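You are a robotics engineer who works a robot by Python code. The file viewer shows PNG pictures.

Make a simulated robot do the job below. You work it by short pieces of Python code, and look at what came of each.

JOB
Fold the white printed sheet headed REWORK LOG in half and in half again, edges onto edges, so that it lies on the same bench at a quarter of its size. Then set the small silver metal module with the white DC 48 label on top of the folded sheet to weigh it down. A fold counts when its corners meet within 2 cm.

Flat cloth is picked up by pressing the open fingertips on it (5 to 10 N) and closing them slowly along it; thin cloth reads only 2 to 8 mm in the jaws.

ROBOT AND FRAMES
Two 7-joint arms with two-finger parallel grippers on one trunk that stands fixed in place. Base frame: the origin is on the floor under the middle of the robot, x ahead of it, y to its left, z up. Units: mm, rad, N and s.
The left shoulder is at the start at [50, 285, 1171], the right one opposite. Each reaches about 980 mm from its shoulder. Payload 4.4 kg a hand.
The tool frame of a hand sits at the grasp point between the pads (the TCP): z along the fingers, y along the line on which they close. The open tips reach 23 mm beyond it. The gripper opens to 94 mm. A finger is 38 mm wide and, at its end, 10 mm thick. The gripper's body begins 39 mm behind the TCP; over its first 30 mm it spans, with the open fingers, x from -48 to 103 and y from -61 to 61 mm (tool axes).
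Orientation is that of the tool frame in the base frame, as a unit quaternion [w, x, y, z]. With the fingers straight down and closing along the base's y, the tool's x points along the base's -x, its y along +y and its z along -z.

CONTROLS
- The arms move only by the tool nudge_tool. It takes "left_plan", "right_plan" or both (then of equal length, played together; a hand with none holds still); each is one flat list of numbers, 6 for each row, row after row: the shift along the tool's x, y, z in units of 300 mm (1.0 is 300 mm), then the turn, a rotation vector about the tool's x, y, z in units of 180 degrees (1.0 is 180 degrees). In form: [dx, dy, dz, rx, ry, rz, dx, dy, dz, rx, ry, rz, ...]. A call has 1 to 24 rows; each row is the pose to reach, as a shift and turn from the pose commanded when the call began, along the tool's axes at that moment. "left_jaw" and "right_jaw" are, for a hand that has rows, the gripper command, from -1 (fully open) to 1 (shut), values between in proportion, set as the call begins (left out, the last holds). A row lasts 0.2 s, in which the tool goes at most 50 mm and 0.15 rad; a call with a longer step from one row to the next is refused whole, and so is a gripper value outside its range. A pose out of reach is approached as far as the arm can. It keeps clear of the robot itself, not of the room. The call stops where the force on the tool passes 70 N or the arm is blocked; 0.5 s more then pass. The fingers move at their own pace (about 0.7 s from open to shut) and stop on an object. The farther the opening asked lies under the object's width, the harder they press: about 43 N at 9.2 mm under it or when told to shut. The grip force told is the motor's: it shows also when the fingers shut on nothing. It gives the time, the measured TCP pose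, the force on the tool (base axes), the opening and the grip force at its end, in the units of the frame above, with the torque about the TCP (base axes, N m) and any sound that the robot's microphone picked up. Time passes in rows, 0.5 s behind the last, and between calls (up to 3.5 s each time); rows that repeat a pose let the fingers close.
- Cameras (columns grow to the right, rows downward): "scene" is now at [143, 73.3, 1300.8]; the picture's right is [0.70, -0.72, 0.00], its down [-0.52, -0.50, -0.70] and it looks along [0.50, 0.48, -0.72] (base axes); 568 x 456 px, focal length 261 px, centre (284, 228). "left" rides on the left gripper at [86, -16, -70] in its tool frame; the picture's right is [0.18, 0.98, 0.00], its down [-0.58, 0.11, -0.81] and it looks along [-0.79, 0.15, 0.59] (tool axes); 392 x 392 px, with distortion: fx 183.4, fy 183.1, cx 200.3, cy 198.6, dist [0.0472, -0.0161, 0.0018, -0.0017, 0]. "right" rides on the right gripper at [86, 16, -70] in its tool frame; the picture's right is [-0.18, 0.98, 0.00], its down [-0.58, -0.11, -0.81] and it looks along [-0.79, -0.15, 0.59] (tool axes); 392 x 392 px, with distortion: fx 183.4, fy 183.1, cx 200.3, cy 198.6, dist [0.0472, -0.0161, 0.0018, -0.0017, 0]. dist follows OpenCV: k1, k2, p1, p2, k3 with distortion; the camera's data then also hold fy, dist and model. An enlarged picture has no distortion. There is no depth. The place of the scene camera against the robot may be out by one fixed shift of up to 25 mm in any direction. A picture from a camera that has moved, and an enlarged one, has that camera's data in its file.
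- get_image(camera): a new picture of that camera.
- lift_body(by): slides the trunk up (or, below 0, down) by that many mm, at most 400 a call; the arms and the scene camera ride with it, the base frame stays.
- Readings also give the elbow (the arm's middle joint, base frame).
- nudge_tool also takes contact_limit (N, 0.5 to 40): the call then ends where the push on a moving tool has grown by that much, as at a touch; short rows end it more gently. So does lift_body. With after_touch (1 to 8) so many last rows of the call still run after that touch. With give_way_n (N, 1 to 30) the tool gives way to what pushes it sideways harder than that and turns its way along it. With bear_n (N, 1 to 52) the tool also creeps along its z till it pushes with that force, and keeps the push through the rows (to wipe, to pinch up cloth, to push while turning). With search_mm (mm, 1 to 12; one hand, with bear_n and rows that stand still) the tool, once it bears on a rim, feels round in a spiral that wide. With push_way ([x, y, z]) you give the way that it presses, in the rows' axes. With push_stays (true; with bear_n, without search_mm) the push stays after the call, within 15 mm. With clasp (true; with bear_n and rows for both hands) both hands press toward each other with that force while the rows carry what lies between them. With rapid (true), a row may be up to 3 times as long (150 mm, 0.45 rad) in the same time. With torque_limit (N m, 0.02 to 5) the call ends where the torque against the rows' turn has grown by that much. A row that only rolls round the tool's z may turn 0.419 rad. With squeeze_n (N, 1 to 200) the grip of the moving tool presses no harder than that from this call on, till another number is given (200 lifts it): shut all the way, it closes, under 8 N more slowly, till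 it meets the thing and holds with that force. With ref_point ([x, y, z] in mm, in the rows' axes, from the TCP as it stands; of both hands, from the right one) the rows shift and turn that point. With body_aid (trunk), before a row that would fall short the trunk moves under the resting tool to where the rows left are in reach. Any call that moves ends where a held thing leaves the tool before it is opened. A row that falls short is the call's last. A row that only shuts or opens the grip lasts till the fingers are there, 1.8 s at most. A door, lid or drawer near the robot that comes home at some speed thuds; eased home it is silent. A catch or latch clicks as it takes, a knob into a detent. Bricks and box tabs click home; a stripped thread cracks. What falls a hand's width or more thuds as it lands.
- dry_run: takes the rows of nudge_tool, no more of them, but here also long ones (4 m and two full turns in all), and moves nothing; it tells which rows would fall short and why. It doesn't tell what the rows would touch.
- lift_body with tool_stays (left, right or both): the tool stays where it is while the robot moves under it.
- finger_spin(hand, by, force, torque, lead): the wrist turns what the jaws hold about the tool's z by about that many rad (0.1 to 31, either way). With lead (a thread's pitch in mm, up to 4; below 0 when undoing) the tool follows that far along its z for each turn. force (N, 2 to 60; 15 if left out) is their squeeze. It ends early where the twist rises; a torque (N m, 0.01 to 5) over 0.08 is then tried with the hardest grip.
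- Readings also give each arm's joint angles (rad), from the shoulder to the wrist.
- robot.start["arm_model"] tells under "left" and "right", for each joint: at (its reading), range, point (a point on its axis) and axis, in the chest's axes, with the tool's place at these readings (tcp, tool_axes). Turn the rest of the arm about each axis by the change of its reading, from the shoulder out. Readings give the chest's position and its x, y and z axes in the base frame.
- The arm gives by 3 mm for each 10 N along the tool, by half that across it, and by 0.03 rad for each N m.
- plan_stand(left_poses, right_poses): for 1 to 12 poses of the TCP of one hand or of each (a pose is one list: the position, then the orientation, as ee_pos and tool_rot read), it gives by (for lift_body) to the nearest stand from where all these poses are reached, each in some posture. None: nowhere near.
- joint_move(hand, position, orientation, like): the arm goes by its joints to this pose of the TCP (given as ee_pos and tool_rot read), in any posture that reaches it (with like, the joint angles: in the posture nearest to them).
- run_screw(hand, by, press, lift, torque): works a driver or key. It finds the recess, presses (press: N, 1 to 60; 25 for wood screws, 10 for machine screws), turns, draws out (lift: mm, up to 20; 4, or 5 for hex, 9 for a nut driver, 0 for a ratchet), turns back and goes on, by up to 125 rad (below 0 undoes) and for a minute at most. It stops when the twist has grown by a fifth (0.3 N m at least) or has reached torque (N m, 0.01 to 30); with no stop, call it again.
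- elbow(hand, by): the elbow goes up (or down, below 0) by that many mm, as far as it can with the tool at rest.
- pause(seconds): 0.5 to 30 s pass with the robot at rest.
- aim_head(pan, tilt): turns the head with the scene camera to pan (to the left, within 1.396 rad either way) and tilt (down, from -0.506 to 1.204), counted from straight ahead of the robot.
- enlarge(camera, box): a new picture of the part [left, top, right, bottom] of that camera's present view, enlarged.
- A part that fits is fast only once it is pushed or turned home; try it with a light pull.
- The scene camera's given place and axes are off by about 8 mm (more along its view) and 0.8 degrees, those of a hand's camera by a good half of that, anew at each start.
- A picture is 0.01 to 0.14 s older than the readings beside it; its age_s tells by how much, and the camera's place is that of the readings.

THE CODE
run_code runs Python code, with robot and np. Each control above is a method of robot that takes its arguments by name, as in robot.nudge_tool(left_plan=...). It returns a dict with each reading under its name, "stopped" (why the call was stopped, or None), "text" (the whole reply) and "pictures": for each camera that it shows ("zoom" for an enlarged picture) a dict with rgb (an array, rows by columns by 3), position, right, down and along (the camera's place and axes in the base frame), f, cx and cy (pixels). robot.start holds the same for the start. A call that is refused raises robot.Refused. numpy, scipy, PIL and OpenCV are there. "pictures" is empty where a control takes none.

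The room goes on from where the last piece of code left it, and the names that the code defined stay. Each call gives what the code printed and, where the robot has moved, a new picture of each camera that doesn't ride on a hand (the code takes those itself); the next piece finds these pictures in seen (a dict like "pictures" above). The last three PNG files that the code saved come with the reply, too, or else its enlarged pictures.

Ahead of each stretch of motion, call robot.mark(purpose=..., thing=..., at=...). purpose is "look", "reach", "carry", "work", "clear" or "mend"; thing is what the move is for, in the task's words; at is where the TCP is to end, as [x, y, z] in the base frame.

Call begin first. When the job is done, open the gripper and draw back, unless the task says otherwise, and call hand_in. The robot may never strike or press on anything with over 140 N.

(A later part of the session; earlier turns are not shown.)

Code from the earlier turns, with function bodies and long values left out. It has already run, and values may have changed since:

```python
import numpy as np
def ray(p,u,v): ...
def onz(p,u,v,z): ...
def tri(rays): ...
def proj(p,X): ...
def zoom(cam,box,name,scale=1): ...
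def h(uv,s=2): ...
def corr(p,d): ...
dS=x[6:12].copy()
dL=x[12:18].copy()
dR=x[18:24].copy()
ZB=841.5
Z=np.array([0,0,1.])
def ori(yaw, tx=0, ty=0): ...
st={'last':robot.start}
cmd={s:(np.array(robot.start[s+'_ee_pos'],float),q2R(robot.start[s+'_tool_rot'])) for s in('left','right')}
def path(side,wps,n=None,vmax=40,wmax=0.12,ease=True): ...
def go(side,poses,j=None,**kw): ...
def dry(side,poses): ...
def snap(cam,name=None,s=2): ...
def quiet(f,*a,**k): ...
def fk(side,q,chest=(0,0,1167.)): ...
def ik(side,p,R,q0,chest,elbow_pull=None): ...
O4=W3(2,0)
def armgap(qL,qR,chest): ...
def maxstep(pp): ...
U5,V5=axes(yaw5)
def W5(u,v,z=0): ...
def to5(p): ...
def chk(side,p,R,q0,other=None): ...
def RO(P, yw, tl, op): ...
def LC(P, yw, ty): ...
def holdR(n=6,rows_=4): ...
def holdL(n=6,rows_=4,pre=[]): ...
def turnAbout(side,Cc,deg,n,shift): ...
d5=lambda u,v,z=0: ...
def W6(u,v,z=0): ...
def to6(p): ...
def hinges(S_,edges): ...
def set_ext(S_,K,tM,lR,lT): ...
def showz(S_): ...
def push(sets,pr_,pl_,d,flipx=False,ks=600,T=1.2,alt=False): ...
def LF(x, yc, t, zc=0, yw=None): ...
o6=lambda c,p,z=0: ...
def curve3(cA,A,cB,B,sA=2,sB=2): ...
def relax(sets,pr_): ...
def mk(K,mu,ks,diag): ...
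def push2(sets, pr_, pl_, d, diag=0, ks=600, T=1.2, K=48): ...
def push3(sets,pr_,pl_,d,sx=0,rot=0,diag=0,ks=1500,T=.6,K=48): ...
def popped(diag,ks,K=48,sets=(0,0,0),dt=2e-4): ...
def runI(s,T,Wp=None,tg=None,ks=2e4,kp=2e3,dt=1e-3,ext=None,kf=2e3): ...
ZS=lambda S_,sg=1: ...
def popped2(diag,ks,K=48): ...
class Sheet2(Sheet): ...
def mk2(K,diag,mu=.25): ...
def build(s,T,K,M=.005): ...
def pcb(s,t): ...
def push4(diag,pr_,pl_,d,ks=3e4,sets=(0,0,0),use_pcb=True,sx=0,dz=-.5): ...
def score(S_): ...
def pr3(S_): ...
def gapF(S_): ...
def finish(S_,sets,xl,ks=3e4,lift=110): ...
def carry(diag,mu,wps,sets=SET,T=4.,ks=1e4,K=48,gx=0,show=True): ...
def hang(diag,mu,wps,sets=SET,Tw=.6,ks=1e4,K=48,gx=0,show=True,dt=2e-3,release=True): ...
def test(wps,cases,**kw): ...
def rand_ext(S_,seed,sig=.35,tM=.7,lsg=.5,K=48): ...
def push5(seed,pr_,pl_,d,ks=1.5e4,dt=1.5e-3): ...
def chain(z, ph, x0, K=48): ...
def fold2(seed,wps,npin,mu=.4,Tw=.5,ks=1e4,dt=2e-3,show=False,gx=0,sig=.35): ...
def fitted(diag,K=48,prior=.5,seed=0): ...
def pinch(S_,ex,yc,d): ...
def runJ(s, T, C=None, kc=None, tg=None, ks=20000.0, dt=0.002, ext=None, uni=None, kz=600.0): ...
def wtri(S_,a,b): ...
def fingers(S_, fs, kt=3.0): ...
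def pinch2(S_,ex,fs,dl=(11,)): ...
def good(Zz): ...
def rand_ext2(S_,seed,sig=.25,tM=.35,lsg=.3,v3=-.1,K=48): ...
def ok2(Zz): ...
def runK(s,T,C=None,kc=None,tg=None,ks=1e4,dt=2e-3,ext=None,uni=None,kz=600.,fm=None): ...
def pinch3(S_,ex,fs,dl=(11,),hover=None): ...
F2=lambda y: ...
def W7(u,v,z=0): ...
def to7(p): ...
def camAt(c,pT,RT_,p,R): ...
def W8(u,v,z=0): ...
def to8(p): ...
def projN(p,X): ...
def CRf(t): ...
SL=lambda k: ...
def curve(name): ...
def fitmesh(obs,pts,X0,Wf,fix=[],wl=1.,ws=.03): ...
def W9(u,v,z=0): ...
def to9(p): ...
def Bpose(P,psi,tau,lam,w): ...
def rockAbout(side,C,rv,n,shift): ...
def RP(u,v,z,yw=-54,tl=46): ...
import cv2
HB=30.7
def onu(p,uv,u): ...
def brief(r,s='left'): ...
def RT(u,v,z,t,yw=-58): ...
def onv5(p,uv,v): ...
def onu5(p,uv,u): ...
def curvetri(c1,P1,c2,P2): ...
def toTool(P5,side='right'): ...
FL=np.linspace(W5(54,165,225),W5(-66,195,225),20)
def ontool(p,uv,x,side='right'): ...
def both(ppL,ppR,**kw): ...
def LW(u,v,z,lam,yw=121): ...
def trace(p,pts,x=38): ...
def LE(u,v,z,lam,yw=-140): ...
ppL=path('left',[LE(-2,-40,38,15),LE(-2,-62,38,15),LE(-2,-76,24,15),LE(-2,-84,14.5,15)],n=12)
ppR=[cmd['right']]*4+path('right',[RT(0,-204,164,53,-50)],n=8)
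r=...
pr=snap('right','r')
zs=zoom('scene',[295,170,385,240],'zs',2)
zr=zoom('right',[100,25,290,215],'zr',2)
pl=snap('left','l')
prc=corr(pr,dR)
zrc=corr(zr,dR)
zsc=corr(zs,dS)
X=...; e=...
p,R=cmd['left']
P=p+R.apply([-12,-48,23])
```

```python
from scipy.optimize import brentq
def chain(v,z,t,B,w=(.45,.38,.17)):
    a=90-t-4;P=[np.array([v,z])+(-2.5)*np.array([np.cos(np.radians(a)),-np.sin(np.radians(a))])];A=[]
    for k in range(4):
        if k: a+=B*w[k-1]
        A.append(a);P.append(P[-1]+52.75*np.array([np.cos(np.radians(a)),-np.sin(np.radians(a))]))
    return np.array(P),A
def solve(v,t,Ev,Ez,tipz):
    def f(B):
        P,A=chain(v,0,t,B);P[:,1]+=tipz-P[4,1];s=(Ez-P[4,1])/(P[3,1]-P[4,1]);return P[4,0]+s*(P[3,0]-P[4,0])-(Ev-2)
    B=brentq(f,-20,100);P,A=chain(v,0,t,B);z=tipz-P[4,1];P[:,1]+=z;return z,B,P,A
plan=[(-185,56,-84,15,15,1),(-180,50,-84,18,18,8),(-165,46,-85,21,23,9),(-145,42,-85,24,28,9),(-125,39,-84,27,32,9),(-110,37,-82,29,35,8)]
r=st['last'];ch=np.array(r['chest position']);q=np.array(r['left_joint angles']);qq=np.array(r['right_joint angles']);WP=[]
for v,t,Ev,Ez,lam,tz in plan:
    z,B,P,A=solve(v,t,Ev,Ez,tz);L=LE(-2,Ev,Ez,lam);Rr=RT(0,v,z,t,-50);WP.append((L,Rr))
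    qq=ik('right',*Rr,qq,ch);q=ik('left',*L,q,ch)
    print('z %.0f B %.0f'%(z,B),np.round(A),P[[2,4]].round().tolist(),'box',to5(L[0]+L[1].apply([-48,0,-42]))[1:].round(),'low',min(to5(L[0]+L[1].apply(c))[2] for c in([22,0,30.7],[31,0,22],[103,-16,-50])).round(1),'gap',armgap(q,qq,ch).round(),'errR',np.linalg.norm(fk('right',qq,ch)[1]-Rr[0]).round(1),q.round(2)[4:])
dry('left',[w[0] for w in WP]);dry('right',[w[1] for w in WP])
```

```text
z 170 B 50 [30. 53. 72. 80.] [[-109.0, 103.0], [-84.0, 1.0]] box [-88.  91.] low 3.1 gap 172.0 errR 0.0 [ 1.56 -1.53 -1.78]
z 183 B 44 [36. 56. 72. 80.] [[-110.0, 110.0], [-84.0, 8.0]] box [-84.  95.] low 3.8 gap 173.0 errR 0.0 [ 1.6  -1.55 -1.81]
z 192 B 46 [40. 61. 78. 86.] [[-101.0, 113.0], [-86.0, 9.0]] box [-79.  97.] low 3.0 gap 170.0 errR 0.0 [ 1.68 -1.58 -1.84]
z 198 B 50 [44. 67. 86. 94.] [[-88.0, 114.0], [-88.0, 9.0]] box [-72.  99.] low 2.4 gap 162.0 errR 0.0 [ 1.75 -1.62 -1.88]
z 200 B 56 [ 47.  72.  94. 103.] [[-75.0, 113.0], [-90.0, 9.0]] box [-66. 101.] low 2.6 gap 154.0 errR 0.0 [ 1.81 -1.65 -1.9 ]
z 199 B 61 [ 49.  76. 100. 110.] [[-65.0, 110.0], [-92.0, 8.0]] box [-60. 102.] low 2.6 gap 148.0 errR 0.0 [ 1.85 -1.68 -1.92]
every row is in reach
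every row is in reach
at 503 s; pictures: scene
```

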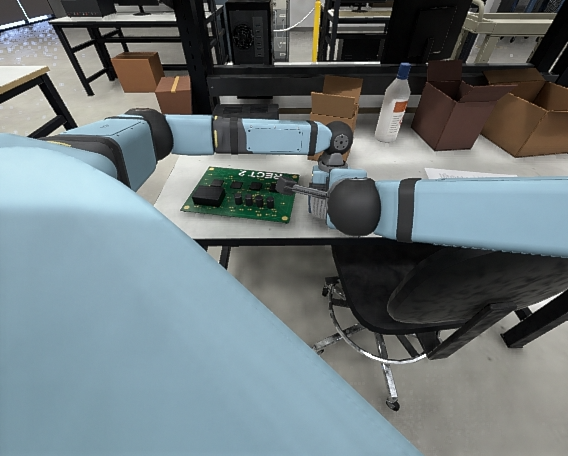

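```python
up=lambda w,dz:(w[0]+dz*Z,w[1])
ppL=path('left',[up(WP[1][0],2),up(WP[2][0],2)],n=9);ppR=path('right',[up(WP[1][1],3),up(WP[2][1],3)],n=9)
r=both(ppL,ppR)
pr=snap('right','r');zr=zoom('right',[100,25,290,215],'zr',2);zs=zoom('scene',[295,170,385,240],'zs',2)
```

```text
>> left uvz5 [ -2.3 -49.5  42.1] F [ 0.83  0.23 -1.1 ] T [-0.013 -0.016 -0.01 ] open 79.6 43.2 stop None elbow z 1074.0 
>> right uvz5 [   0.2 -165.   196.4] F [ 0.8  -0.13 -0.7 ] T [ 0.004 -0.042  0.   ] open 2.2 20.9 stop None elbow z 1254.9 chair 219
arm gap 168.0
at 505 s; pictures: scene, r.png, zr.png, zs.png
```

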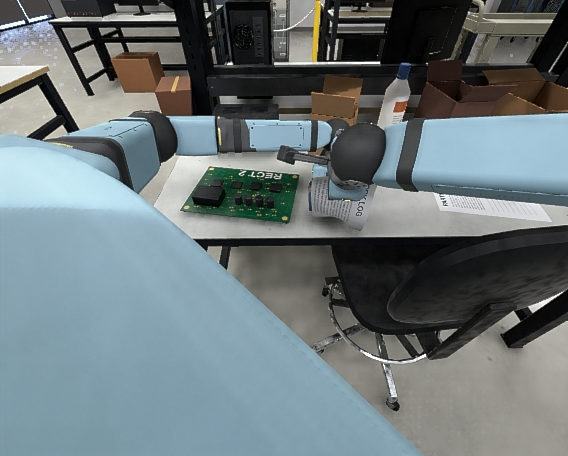

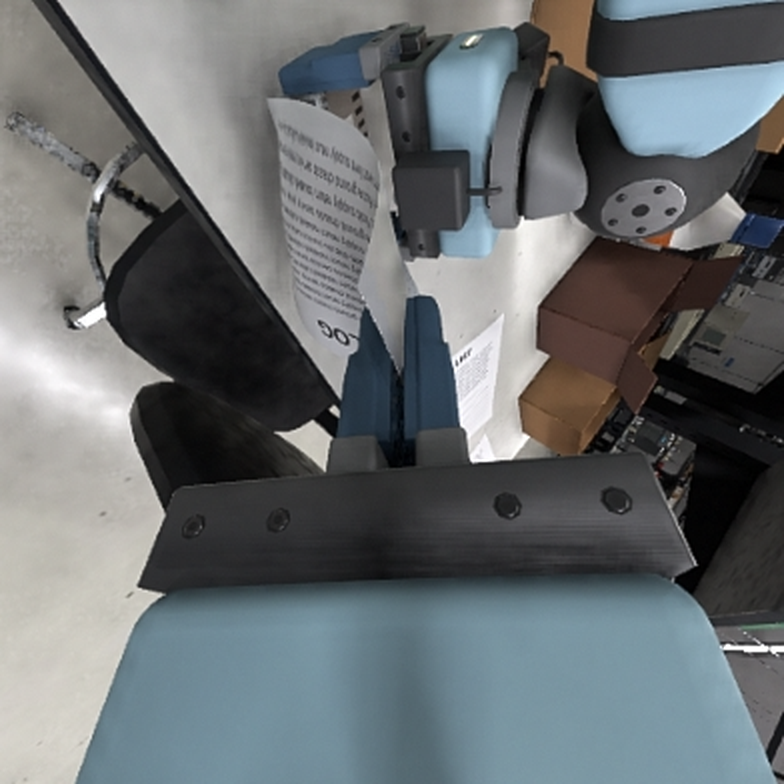

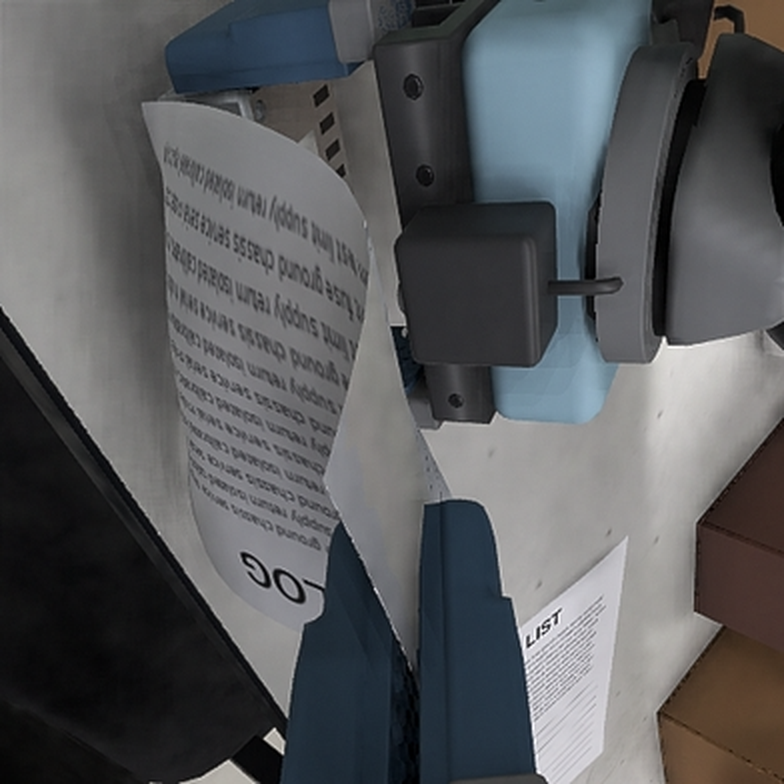

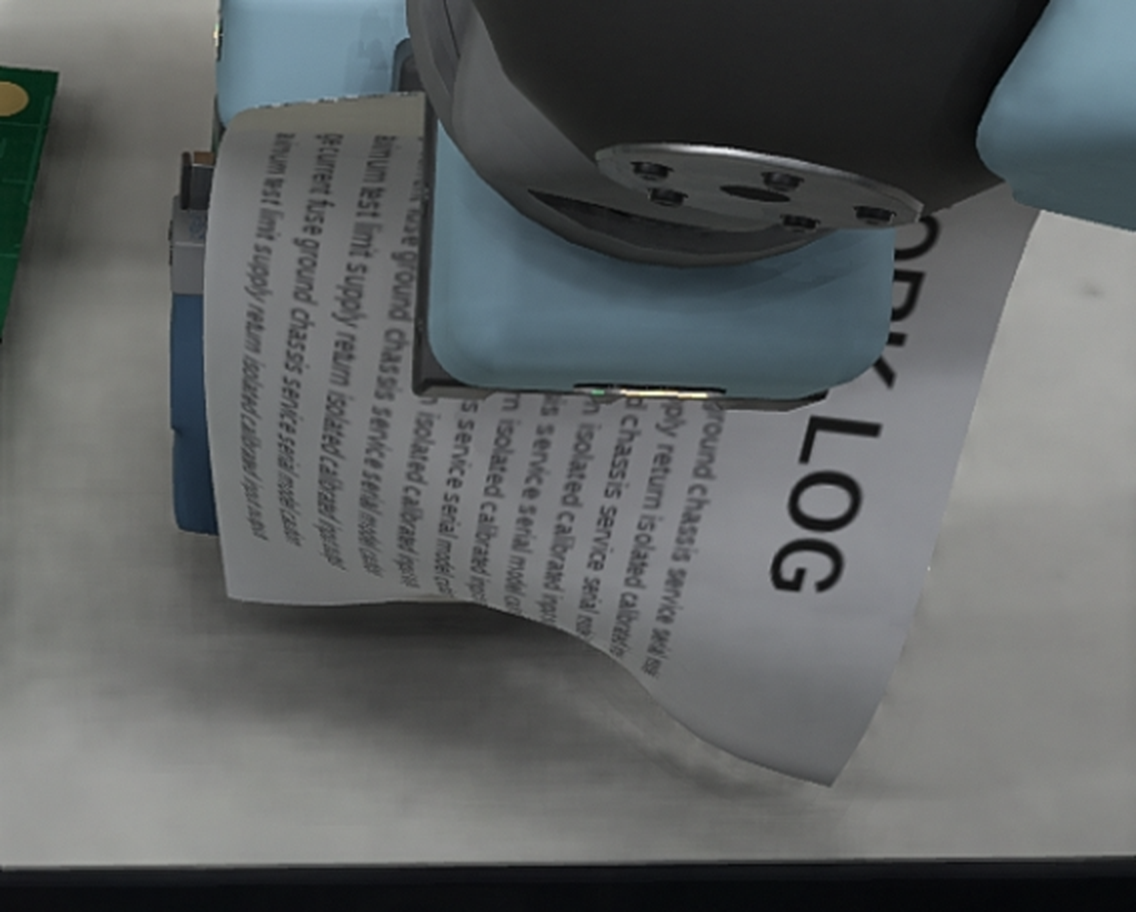

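```python
zrc=corr(zr,dR);zsc=corr(zs,dS)
for n,a,b in[('corner',(142,102),(228,598)),('t1 end',(165,152),(260,538)),('t1 return',(248,205),(252,350)),('t1 supply',(303,230),(262,280)),('t2 chassis',(262,262),(295,365)),('t2 service',(212,230),(285,430)),('t3 return',(255,305),(335,375)),('t3 isolated',(215,278),(328,440)),('t4 service',(218,318),(370,450)),('t5 isolated',(232,358),(415,450)),('t7 isolated',(235,420),(500,465)),('t9 isolated',(248,473),(590,475)),('t12 service',(232,502),(665,590)),('G',(256,572),(805,570)),('O',(290,590),(828,500)),('open corner',(215,590),(831,786))]:
    X,e=tri([ray(zrc,*h(a)),ray(zsc,*h(b))]);print(n,to5(X).round(0),e)
print([[to5(onz(zsc,*h(uv),ZB+z)).round().tolist() for z in(1,15)] for uv in[(831,786),(700,730),(600,648),(470,603),(340,603)]])
r=robot.pause(seconds=1);st['last']=r;brief(r,'right');brief(r,'left')
pl=snap('left','l');zs2=zoom('scene',[325,195,375,235],'zs2',2)
```

```text
corner [-34. -81.  21.] [0.6, 0.6]
t1 end [-30. -96.  50.] [0.7, 0.7]
t1 return [ -36. -119.  115.] [0.4, 0.4]
t1 supply [ -36. -121.  132.] [0.9, 0.9]
t2 chassis [ -28. -120.  115.] [1.7, 1.7]
t2 service [ -29. -117.   96.] [0.5, 0.5]
t3 return [ -22. -125.  116.] [1.0, 1.0]
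t3 isolated [ -21. -121.   98.] [0.5, 0.5]
t4 service [ -14. -124.   98.] [0.4, 0.4]
t5 isolated [  -6. -125.  100.] [0.6, 0.6]
t7 isolated [   7. -129.  100.] [0.6, 0.6]
t9 isolated [  22. -130.   99.] [1.4, 1.4]
t12 service [  42. -128.   74.] [1.2, 1.2]
G [  63. -132.   82.] [0.9, 0.9]
O [  64. -130.   97.] [1.3, 1.3]
open corner [  80. -139.   46.] [7.6, 7.6]
[[[88.0, -103.0, 1.0], [84.0, -117.0, 15.0]], [[63.0, -90.0, 1.0], [60.0, -104.0, 15.0]], [[45.0, -67.0, 1.0], [41.0, -82.0, 15.0]], [[18.0, -56.0, 1.0], [16.0, -71.0, 15.0]], [[-9.0, -59.0, 1.0], [-11.0, -74.0, 15.0]]]
>> right uvz5 [   0.5 -165.1  196.6] F [-0.13 -0.28 -0.16] T [0.019 0.023 0.   ] open 2.2 20.8 stop None elbow z 1254.9 chair 219
>> left uvz5 [ -2.3 -49.6  42.2] F [ 0.11  0.09 -1.22] T [0.034 0.011 0.01 ] open 79.6 43.1 stop None elbow z 1074.0
at 506 s; pictures: scene, l.png, zs2.png
```

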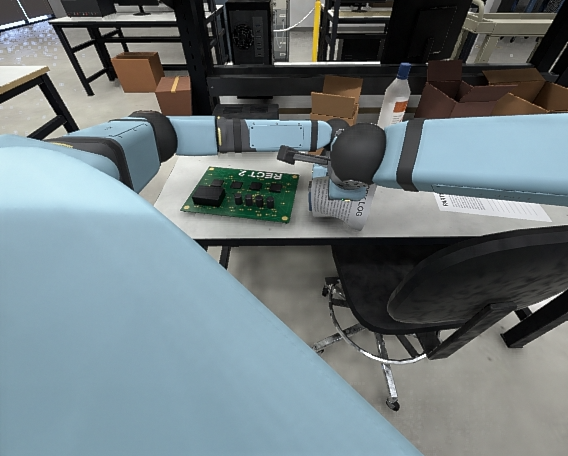

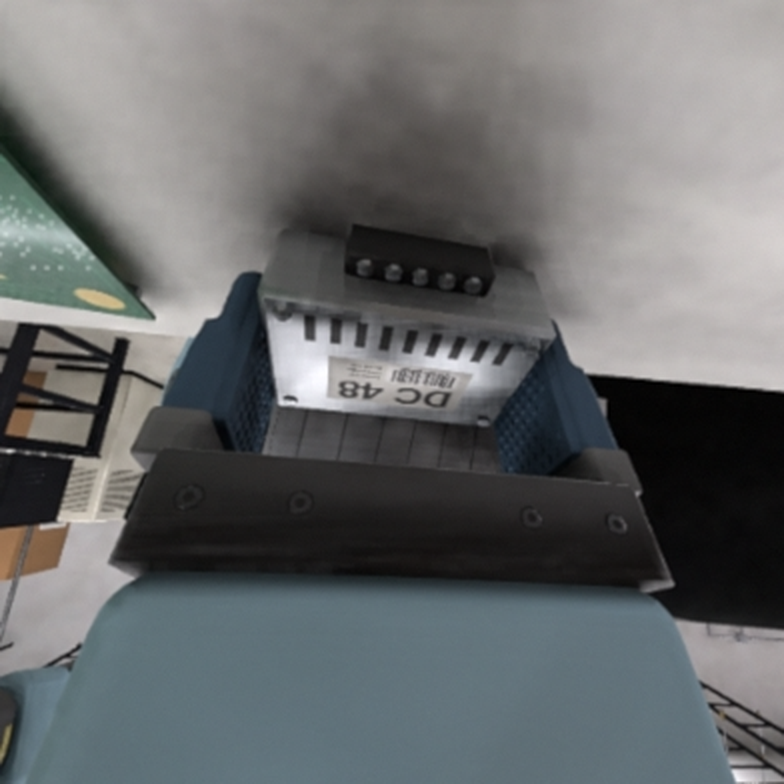

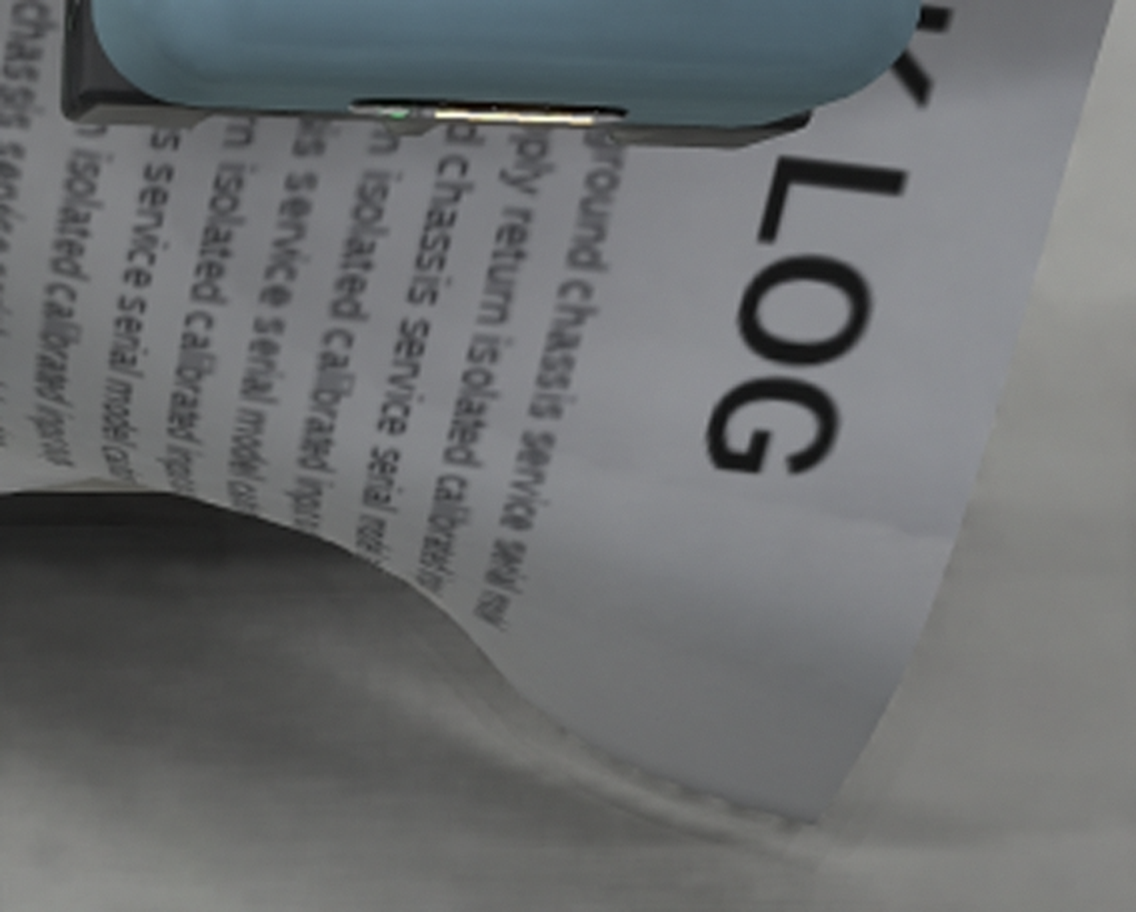

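```python
zl=zoom('left',[120,185,260,250],'zl',3)
zlc=corr(zl,dL);print(to5(zlc['position']).round(),zl['rgb'].shape,zl['f'])
im=zl['rgb'].astype(float).mean(2)
from scipy.signal import find_peaks
for y in (int(im.shape[0]*.47),int(im.shape[0]*.62)):
    row=im[y-1:y+2].mean(0);d=cv2.GaussianBlur(row[None],(0,0),6)[0]-row;pk,_=find_peaks(d,height=2,distance=12);print(y,pk,d[pk].round(1))
    for v in(-80,-100,-120):
        P=[]
        for x in pk:
            o,dd=ray(zlc,x,y);t=(v-(o-O4)@V5)/(dd@V5);P.append(to5(o+t*dd))
        P=np.array(P);print(v,P[:,0].round(),P[:,2].round())
```

```text
[-17.  57.  72.] (392, 392, 3) 517.2
184 [  3  20  37  64  87 129 145 170 198 243 287 331 361 373 387] [15.2  9.6 34.   6.3 23.8  3.9 30.2  4.7 17.5 17.6 10.5 15.4 21.4 17.6 14.1]
-80 [-49. -45. -41. -35. -29. -18. -14.  -8.  -0.  12.  25.  37.  46.  50.  54.] [55. 55. 54. 54. 53. 52. 52. 51. 50. 49. 48. 47. 46. 46. 45.]
-100 [-54. -50. -45. -37. -31. -19. -14.  -6.   2.  16.  31.  45.  56.  60.  65.] [53. 52. 52. 51. 50. 49. 49. 48. 47. 46. 44. 43. 42. 42. 41.]
-120 [-59. -54. -48. -40. -33. -19. -14.  -5.   5.  21.  37.  53.  65.  70.  75.] [50. 50. 49. 48. 48. 46. 46. 45. 44. 42. 41. 39. 38. 38. 37.]
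243 [250 276 307 321 351 372 387] [ 2.6  2.1  2.4 30.   9.  29.2  6.6]
-80 [15. 22. 31. 35. 44. 50. 54.] [65. 64. 64. 63. 63. 62. 62.]
-100 [20. 28. 38. 42. 52. 59. 65.] [64. 63. 62. 62. 61. 61. 60.]
-120 [24. 33. 45. 50. 61. 69. 75.] [63. 62. 61. 61. 60. 59. 59.]
at 506 s; pictures: zl.png
```

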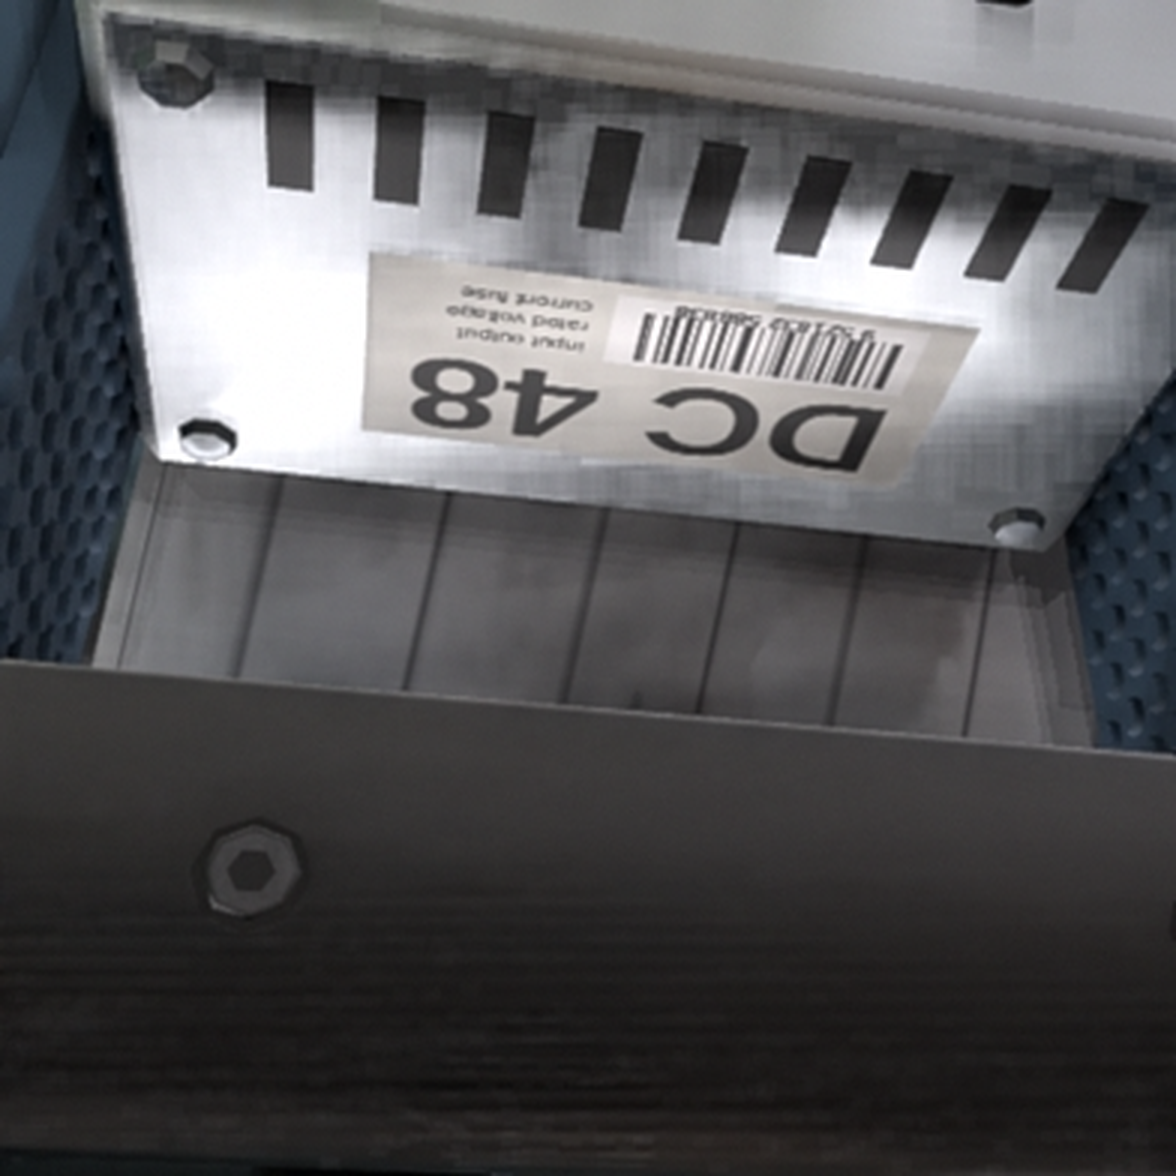

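```python
robot.mark(purpose='mend',thing='REWORK LOG sheet: lay it flat, to raise the fold from the bench',at=RT(0,-170,31,56,-50)[0].tolist())
r=st['last'];ch=np.array(r['chest position']);q=np.array(r['left_joint angles']);qq=np.array(r['right_joint angles'])
ppL=path('left',[LE(0,-40,26,20),LE(2,15,18,10),LE(4,48,8,-2)],n=11)
ppR=path('right',[RT(0,-176,170,48,-50),RT(0,-178,115,55,-50),RT(0,-173,65,56,-50),RT(0,-170,32,56,-50)],n=18)
q=chk('left',*ppL[-1],q,ik('right',*ppR[-1],qq,ch));chk('right',*ppR[-1],qq,q)
p,R=ppL[-1];print('cam back',to5(p+R.apply([105,-16,-70])).round(),'flap',np.linalg.norm(FL-fk('left',q,ch)[0][5],axis=1).min().round())
dry('left',ppL);dry('right',ppR)
r=both(ppL,ppR)
pr=snap('right','r');pl=snap('left','l');zs=zoom('scene',[285,160,405,260],'zs',2)
```

```text
[ 4. 71. 40.] err 0.0 chair 367.0 arms 278.0 q [ 1.19  0.9  -1.34  1.41  1.32 -1.45 -1.94] wrist [  4.  65. 201.]
[   0. -170.   32.] err 0.0 chair 121.0 arms 278.0 q [ 1.43 -0.24 -2.01  1.51 -2.81  0.98  0.12] wrist [   2. -304.  123.]
cam back [-14. 173. 113.] flap 111.0
every row is in reach
every row is in reach
>> left uvz5 [ 6.5 71.2 38.6] F [ 0.    0.64 -1.2 ] T [0.006 0.008 0.   ] open 79.6 42.8 stop None elbow z 1091.8 
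>> right uvz5 [  -0.4 -168.6   32.7] F [-0.01  0.14  0.5 ] T [ 0.03  -0.011  0.04 ] open 1.8 19.9 stop None elbow z 1138.3 chair 122
arm gap 276.0
at 512 s; pictures: scene, r.png, l.png, zs.png
```

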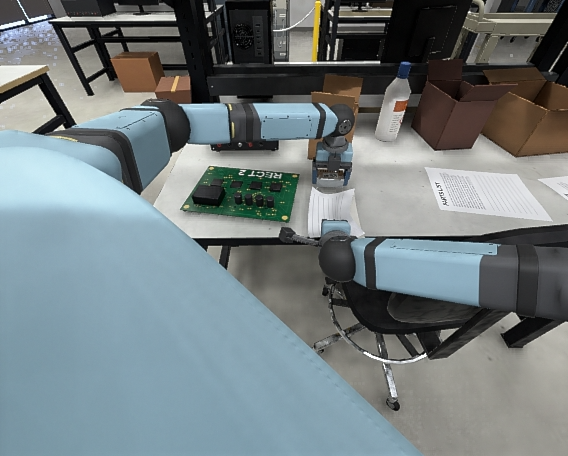

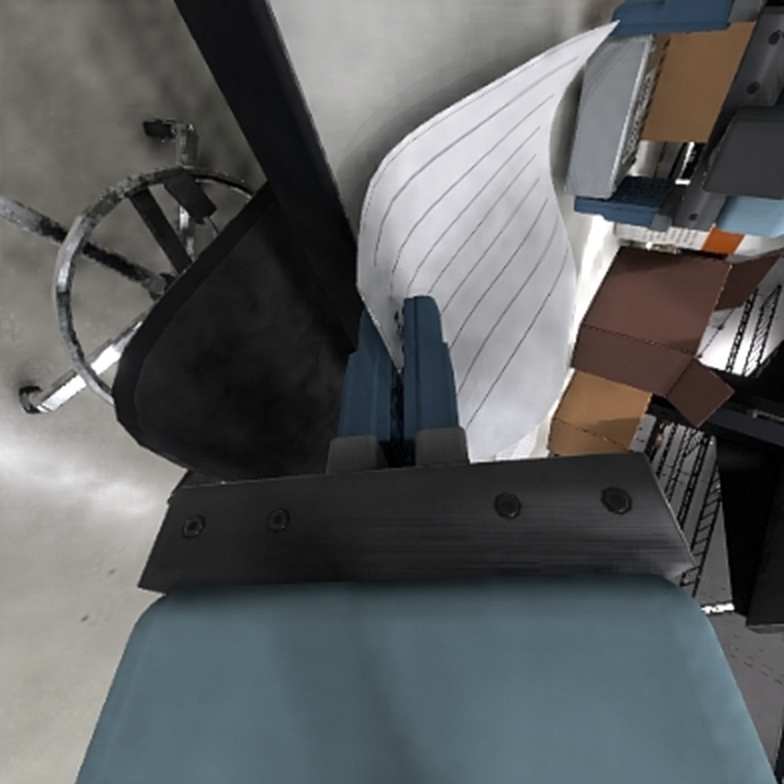

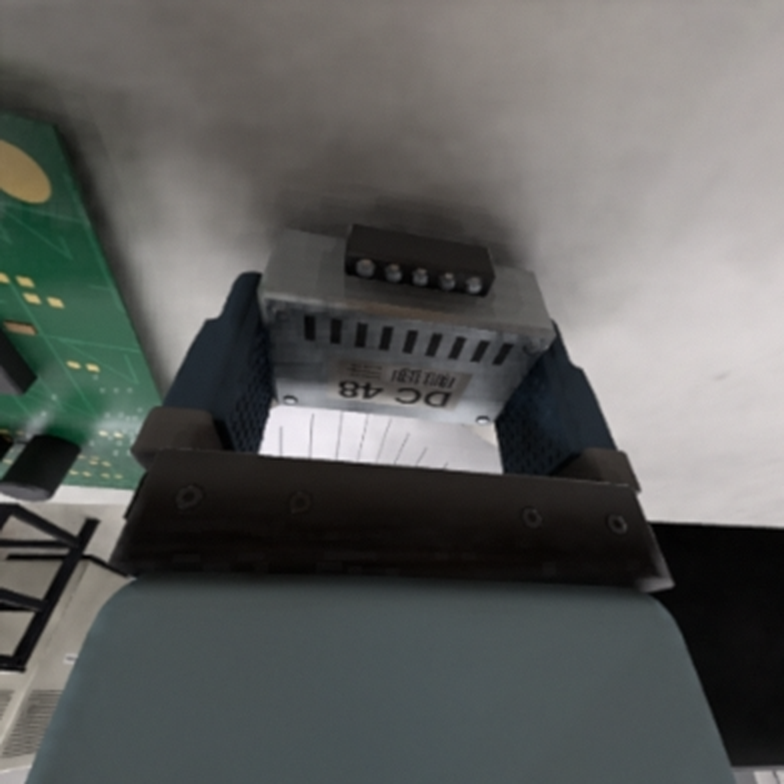

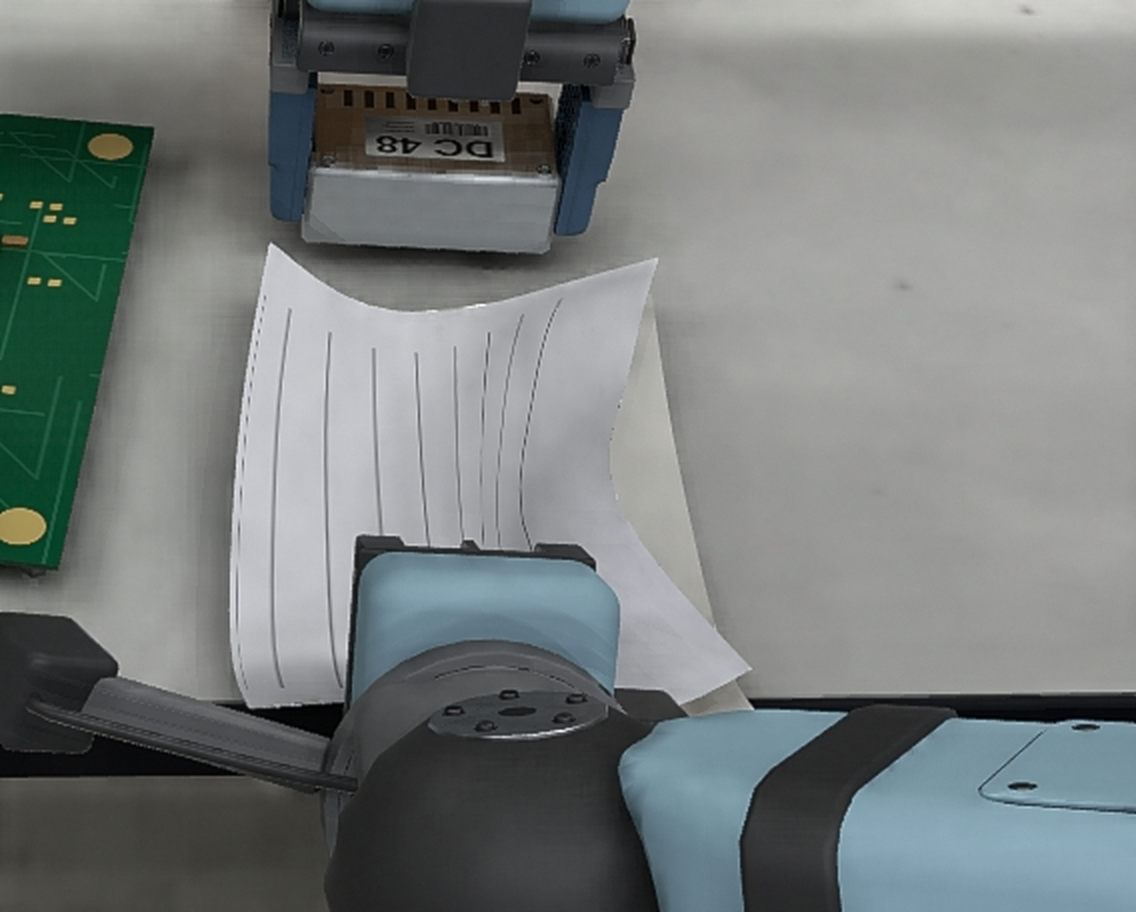

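```python
robot.mark(purpose='mend',thing='REWORK LOG sheet: ease the grip so its layers settle',at=cmd['right'][0].tolist())
r=quiet(go,'right',[cmd['right']]*4,1.0,squeeze_n=3);brief(r,'left')
pr=snap('right','r');zs=zoom('scene',[285,160,405,260],'zs',2)
```

```text
>> right uvz5 [  -0.2 -168.5   32.9] F [-0.14  0.04 -0.18] T [-0.025 -0.031 -0.03 ] open 1.9 4.9 stop None elbow z 1138.3 chair 123
>> left uvz5 [ 6.5 71.2 38.6] F [ 0.25 -0.03 -0.92] T [-0.019 -0.023  0.03 ] open 79.6 42.8 stop None elbow z 1091.8
at 512 s; pictures: scene, r.png, zs.png
```

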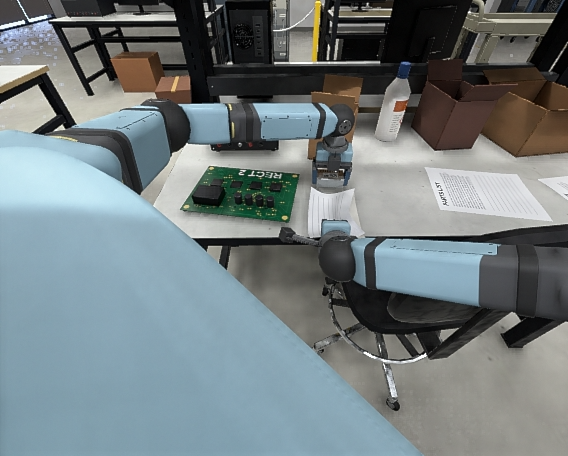

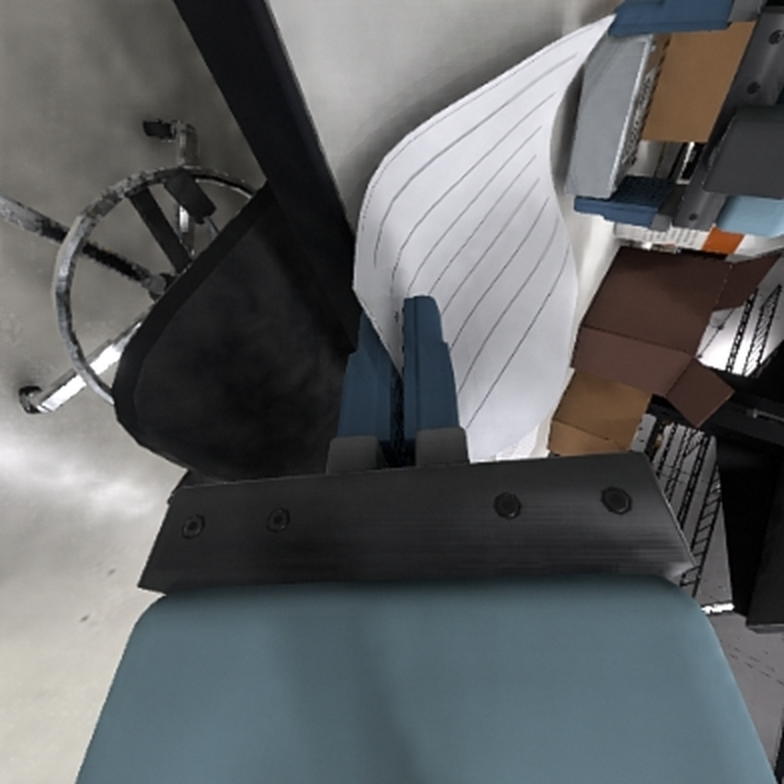

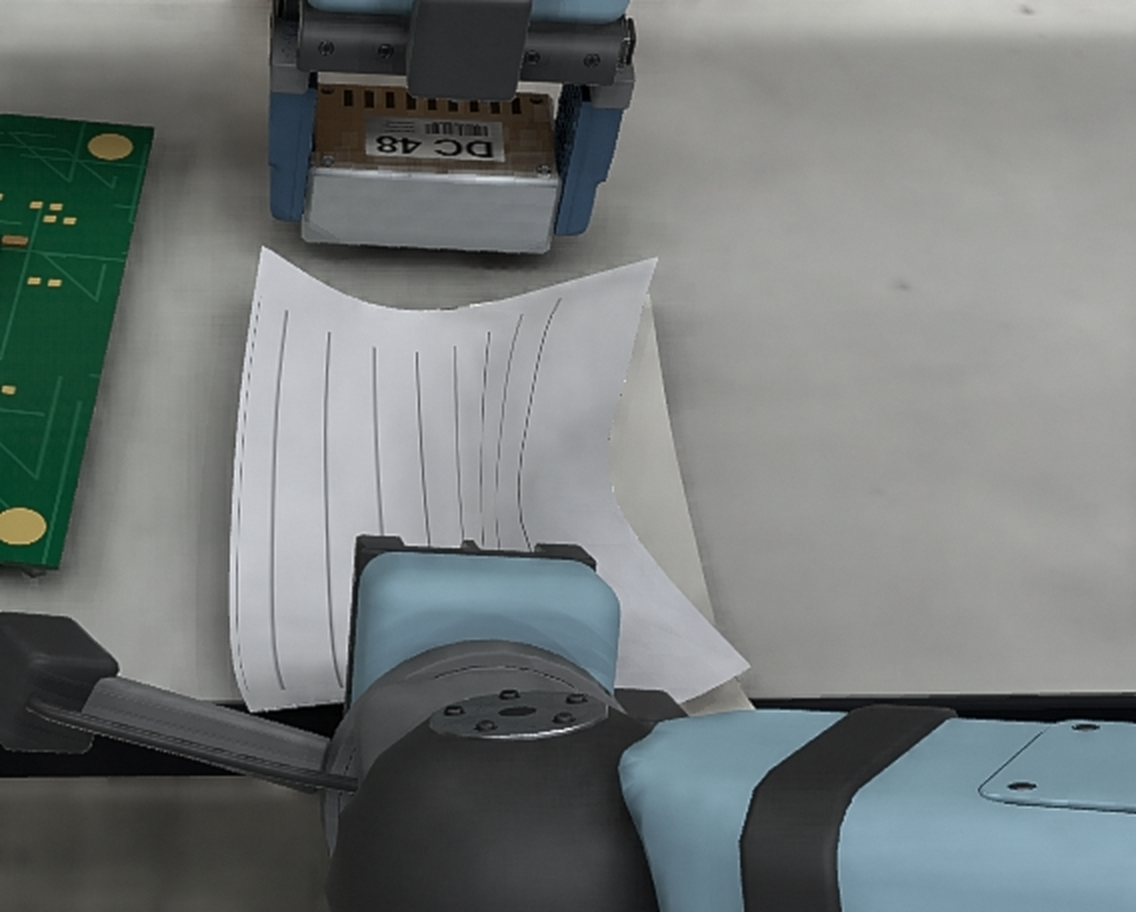

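```python
zr=zoom('right',[170,0,330,240],'zr',2)
zs2=zoom('scene',[300,180,372,242],'zs2',2)
zrc=corr(zr,dR);zsc=corr(zs,dS);prc=corr(pr,dR)
X,e=tri([ray(prc,*h((616,14))),ray(zsc,*h((261,246)))]);print('far crease corner',to5(X).round(1),e)
for uv in[(657,258),(630,340),(611,440),(618,505),(680,600),(750,667),(650,305),(712,618),(420,311),(558,300),(522,315),(489,333),(455,346),(417,352),(374,348),(329,332)]:
    o,d=ray(zsc,*h(uv));print(uv,[(to5(o+d*(ZB+z-o[2])/d[2]).round().tolist(),[int(2*x) for x in proj(prc,o+d*(ZB+z-o[2])/d[2])]) for z in(0,20,40,60)])
```

```text
far crease corner [-39.6  33.9  24.3] [1.5, 1.5]
(657, 258) [([89.0, 73.0, 0.0], [552, 229]), ([83.0, 46.0, 20.0], [566, 244]), ([76.0, 19.0, 40.0], [584, 262]), ([70.0, -9.0, 60.0], [606, 284])]
(630, 340) [([77.0, 30.0, 0.0], [532, 244]), ([71.0, 4.0, 20.0], [547, 261]), ([65.0, -21.0, 40.0], [565, 282]), ([59.0, -47.0, 60.0], [588, 309])]
(611, 440) [([67.0, -19.0, 0.0], [503, 270]), ([61.0, -43.0, 20.0], [518, 291]), ([56.0, -66.0, 40.0], [537, 317]), ([50.0, -89.0, 60.0], [560, 351])]
(618, 505) [([67.0, -48.0, 0.0], [483, 296]), ([61.0, -70.0, 20.0], [497, 320]), ([56.0, -92.0, 40.0], [515, 350]), ([50.0, -115.0, 60.0], [539, 388])]
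(680, 600) [([81.0, -86.0, 0.0], [454, 352]), ([75.0, -107.0, 20.0], [467, 380]), ([68.0, -127.0, 40.0], [483, 415]), ([62.0, -148.0, 60.0], [505, 461])]
(750, 667) [([97.0, -110.0, 0.0], [436, 396]), ([90.0, -130.0, 20.0], [448, 427]), ([83.0, -150.0, 40.0], [462, 466]), ([77.0, -169.0, 60.0], [482, 516])]
(650, 305) [([85.0, 48.0, 0.0], [540, 240]), ([78.0, 22.0, 20.0], [555, 257]), ([72.0, -4.0, 40.0], [573, 276]), ([66.0, -31.0, 60.0], [595, 301])]
(712, 618) [([89.0, -92.0, 0.0], [450, 368]), ([82.0, -113.0, 20.0], [462, 396]), ([76.0, -133.0, 40.0], [478, 432]), ([70.0, -153.0, 60.0], [498, 479])]
(420, 311) [([11.0, 38.0, 0.0], [550, 134]), ([8.0, 12.0, 20.0], [570, 148]), ([5.0, -14.0, 40.0], [594, 166]), ([2.0, -39.0, 60.0], [626, 190])]
(558, 300) [([55.0, 48.0, 0.0], [546, 201]), ([50.0, 22.0, 20.0], [562, 217]), ([46.0, -5.0, 40.0], [582, 237]), ([41.0, -31.0, 60.0], [607, 261])]
(522, 315) [([44.0, 39.0, 0.0], [543, 190]), ([39.0, 13.0, 20.0], [560, 206]), ([35.0, -13.0, 40.0], [581, 226]), ([30.0, -39.0, 60.0], [608, 251])]
(489, 333) [([33.0, 29.0, 0.0], [539, 179]), ([29.0, 4.0, 20.0], [557, 196]), ([25.0, -22.0, 40.0], [579, 216]), ([21.0, -47.0, 60.0], [607, 242])]
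(455, 346) [([22.0, 21.0, 0.0], [537, 166]), ([18.0, -4.0, 20.0], [555, 182]), ([15.0, -29.0, 40.0], [578, 203]), ([11.0, -54.0, 60.0], [609, 229])]
(417, 352) [([10.0, 17.0, 0.0], [536, 146]), ([7.0, -8.0, 20.0], [556, 162]), ([4.0, -33.0, 40.0], [581, 182]), ([1.0, -58.0, 60.0], [613, 209])]
(374, 348) [([-4.0, 18.0, 0.0], [540, 117]), ([-6.0, -7.0, 20.0], [561, 132]), ([-9.0, -32.0, 40.0], [588, 151]), ([-11.0, -57.0, 60.0], [623, 176])]
(329, 332) [([-18.0, 25.0, 0.0], [549, 79]), ([-19.0, -1.0, 20.0], [571, 92]), ([-21.0, -26.0, 40.0], [600, 108]), ([-23.0, -51.0, 60.0], [639, 130])]
at 512 s; pictures: zr.png, zs2.png
```

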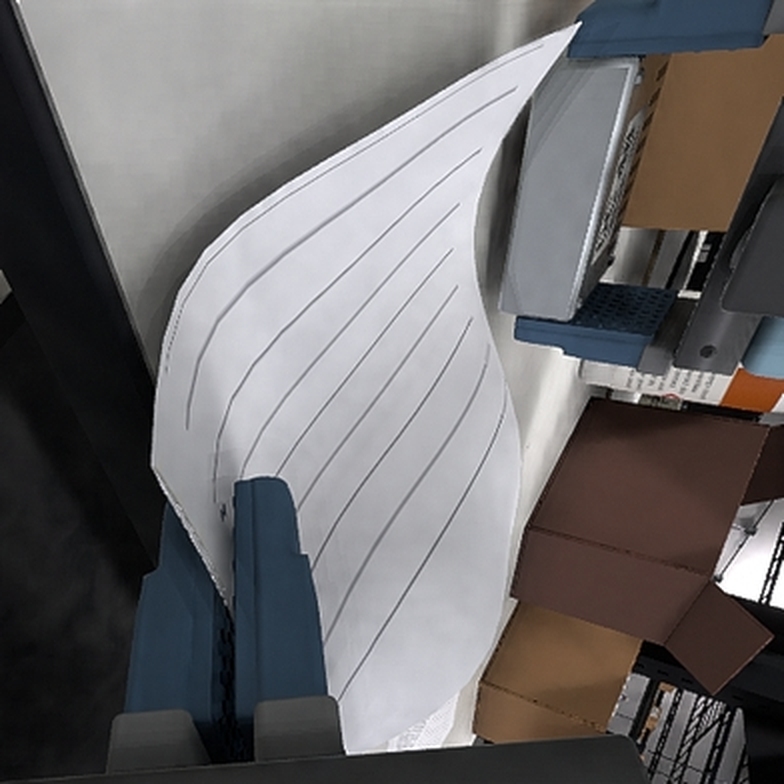

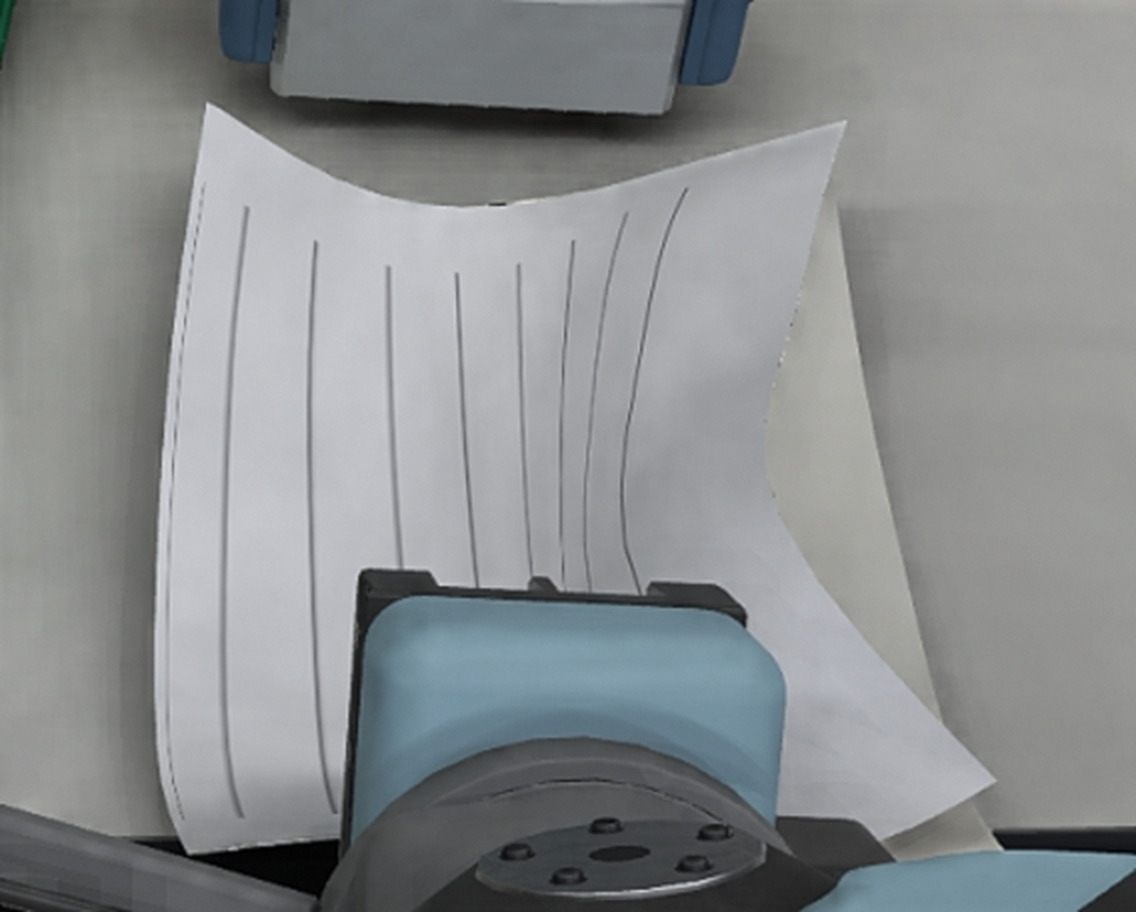

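```python
r=st['last'];ch=np.array(r['chest position']);q=np.array(r['left_joint angles']);qq=np.array(r['right_joint angles'])
Rk=ori(-46);PKp=W5(195,20,HB)
robot.mark(purpose='mend',thing='DC 48 module: set it down beside the sheet, to free the hand',at=PKp.tolist())
ppL=path('left',[(W5(25,66,75),ori(-130)),(W5(120,45,85),ori(-85)),(PKp+9*Z,Rk)],n=17);print(maxstep(ppL))
ppR=path('right',[RT(3,-190,62,57,-47),RT(6,-208,72,57,-45)],n=10)
for p,R in ppL[2::3]:
    q=ik('left',p,R,q,ch);print('cam',to5(p+R.apply([105,-16,-70])).round(),'flap',np.linalg.norm(FL-fk('left',q,ch)[0][5],axis=1).min().round())
dry('left',ppL);dry('right',ppR)
r=both(ppL,ppR)
if not r['stopped']:
    r=quiet(go,'left',[(PKp+z*Z,Rk) for z in(5,2,0,-1.5,-1.5)],contact_limit=3)
pr=snap('right','r');pl=snap('left','l');zs=zoom('scene',[285,160,425,270],'zs',2)
```

```text
(np.float64(22.81567063830606), 0.10675696339323427)
cam [ -9. 162. 147.] flap 104.0
cam [  2. 135. 153.] flap 112.0
cam [ 19. 100. 155.] flap 132.0
cam [ 43.  58. 148.] flap 159.0
cam [ 77.  12. 122.] flap 191.0
every row is in reach
every row is in reach
>> left uvz5 [196.9  20.1  40.1] F [ 0.37 -0.17 -1.4 ] T [-0.002 -0.05   0.02 ] open 79.6 43.0 stop None elbow z 1057.7 
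>> right uvz5 [   4.9 -207.9   73.7] F [0.33 0.25 0.3 ] T [0.005 0.022 0.02 ] open 1.9 4.5 stop None elbow z 1171.2 chair 149
arm gap 203.0
>> left uvz5 [198.1  19.1  29.4] F [ 0.3  -0.11  0.3 ] T [-0.031 -0.039  0.03 ] open 79.6 42.8 stop None elbow z 1057.8
at 518 s; pictures: scene, r.png, l.png, zs.png
```

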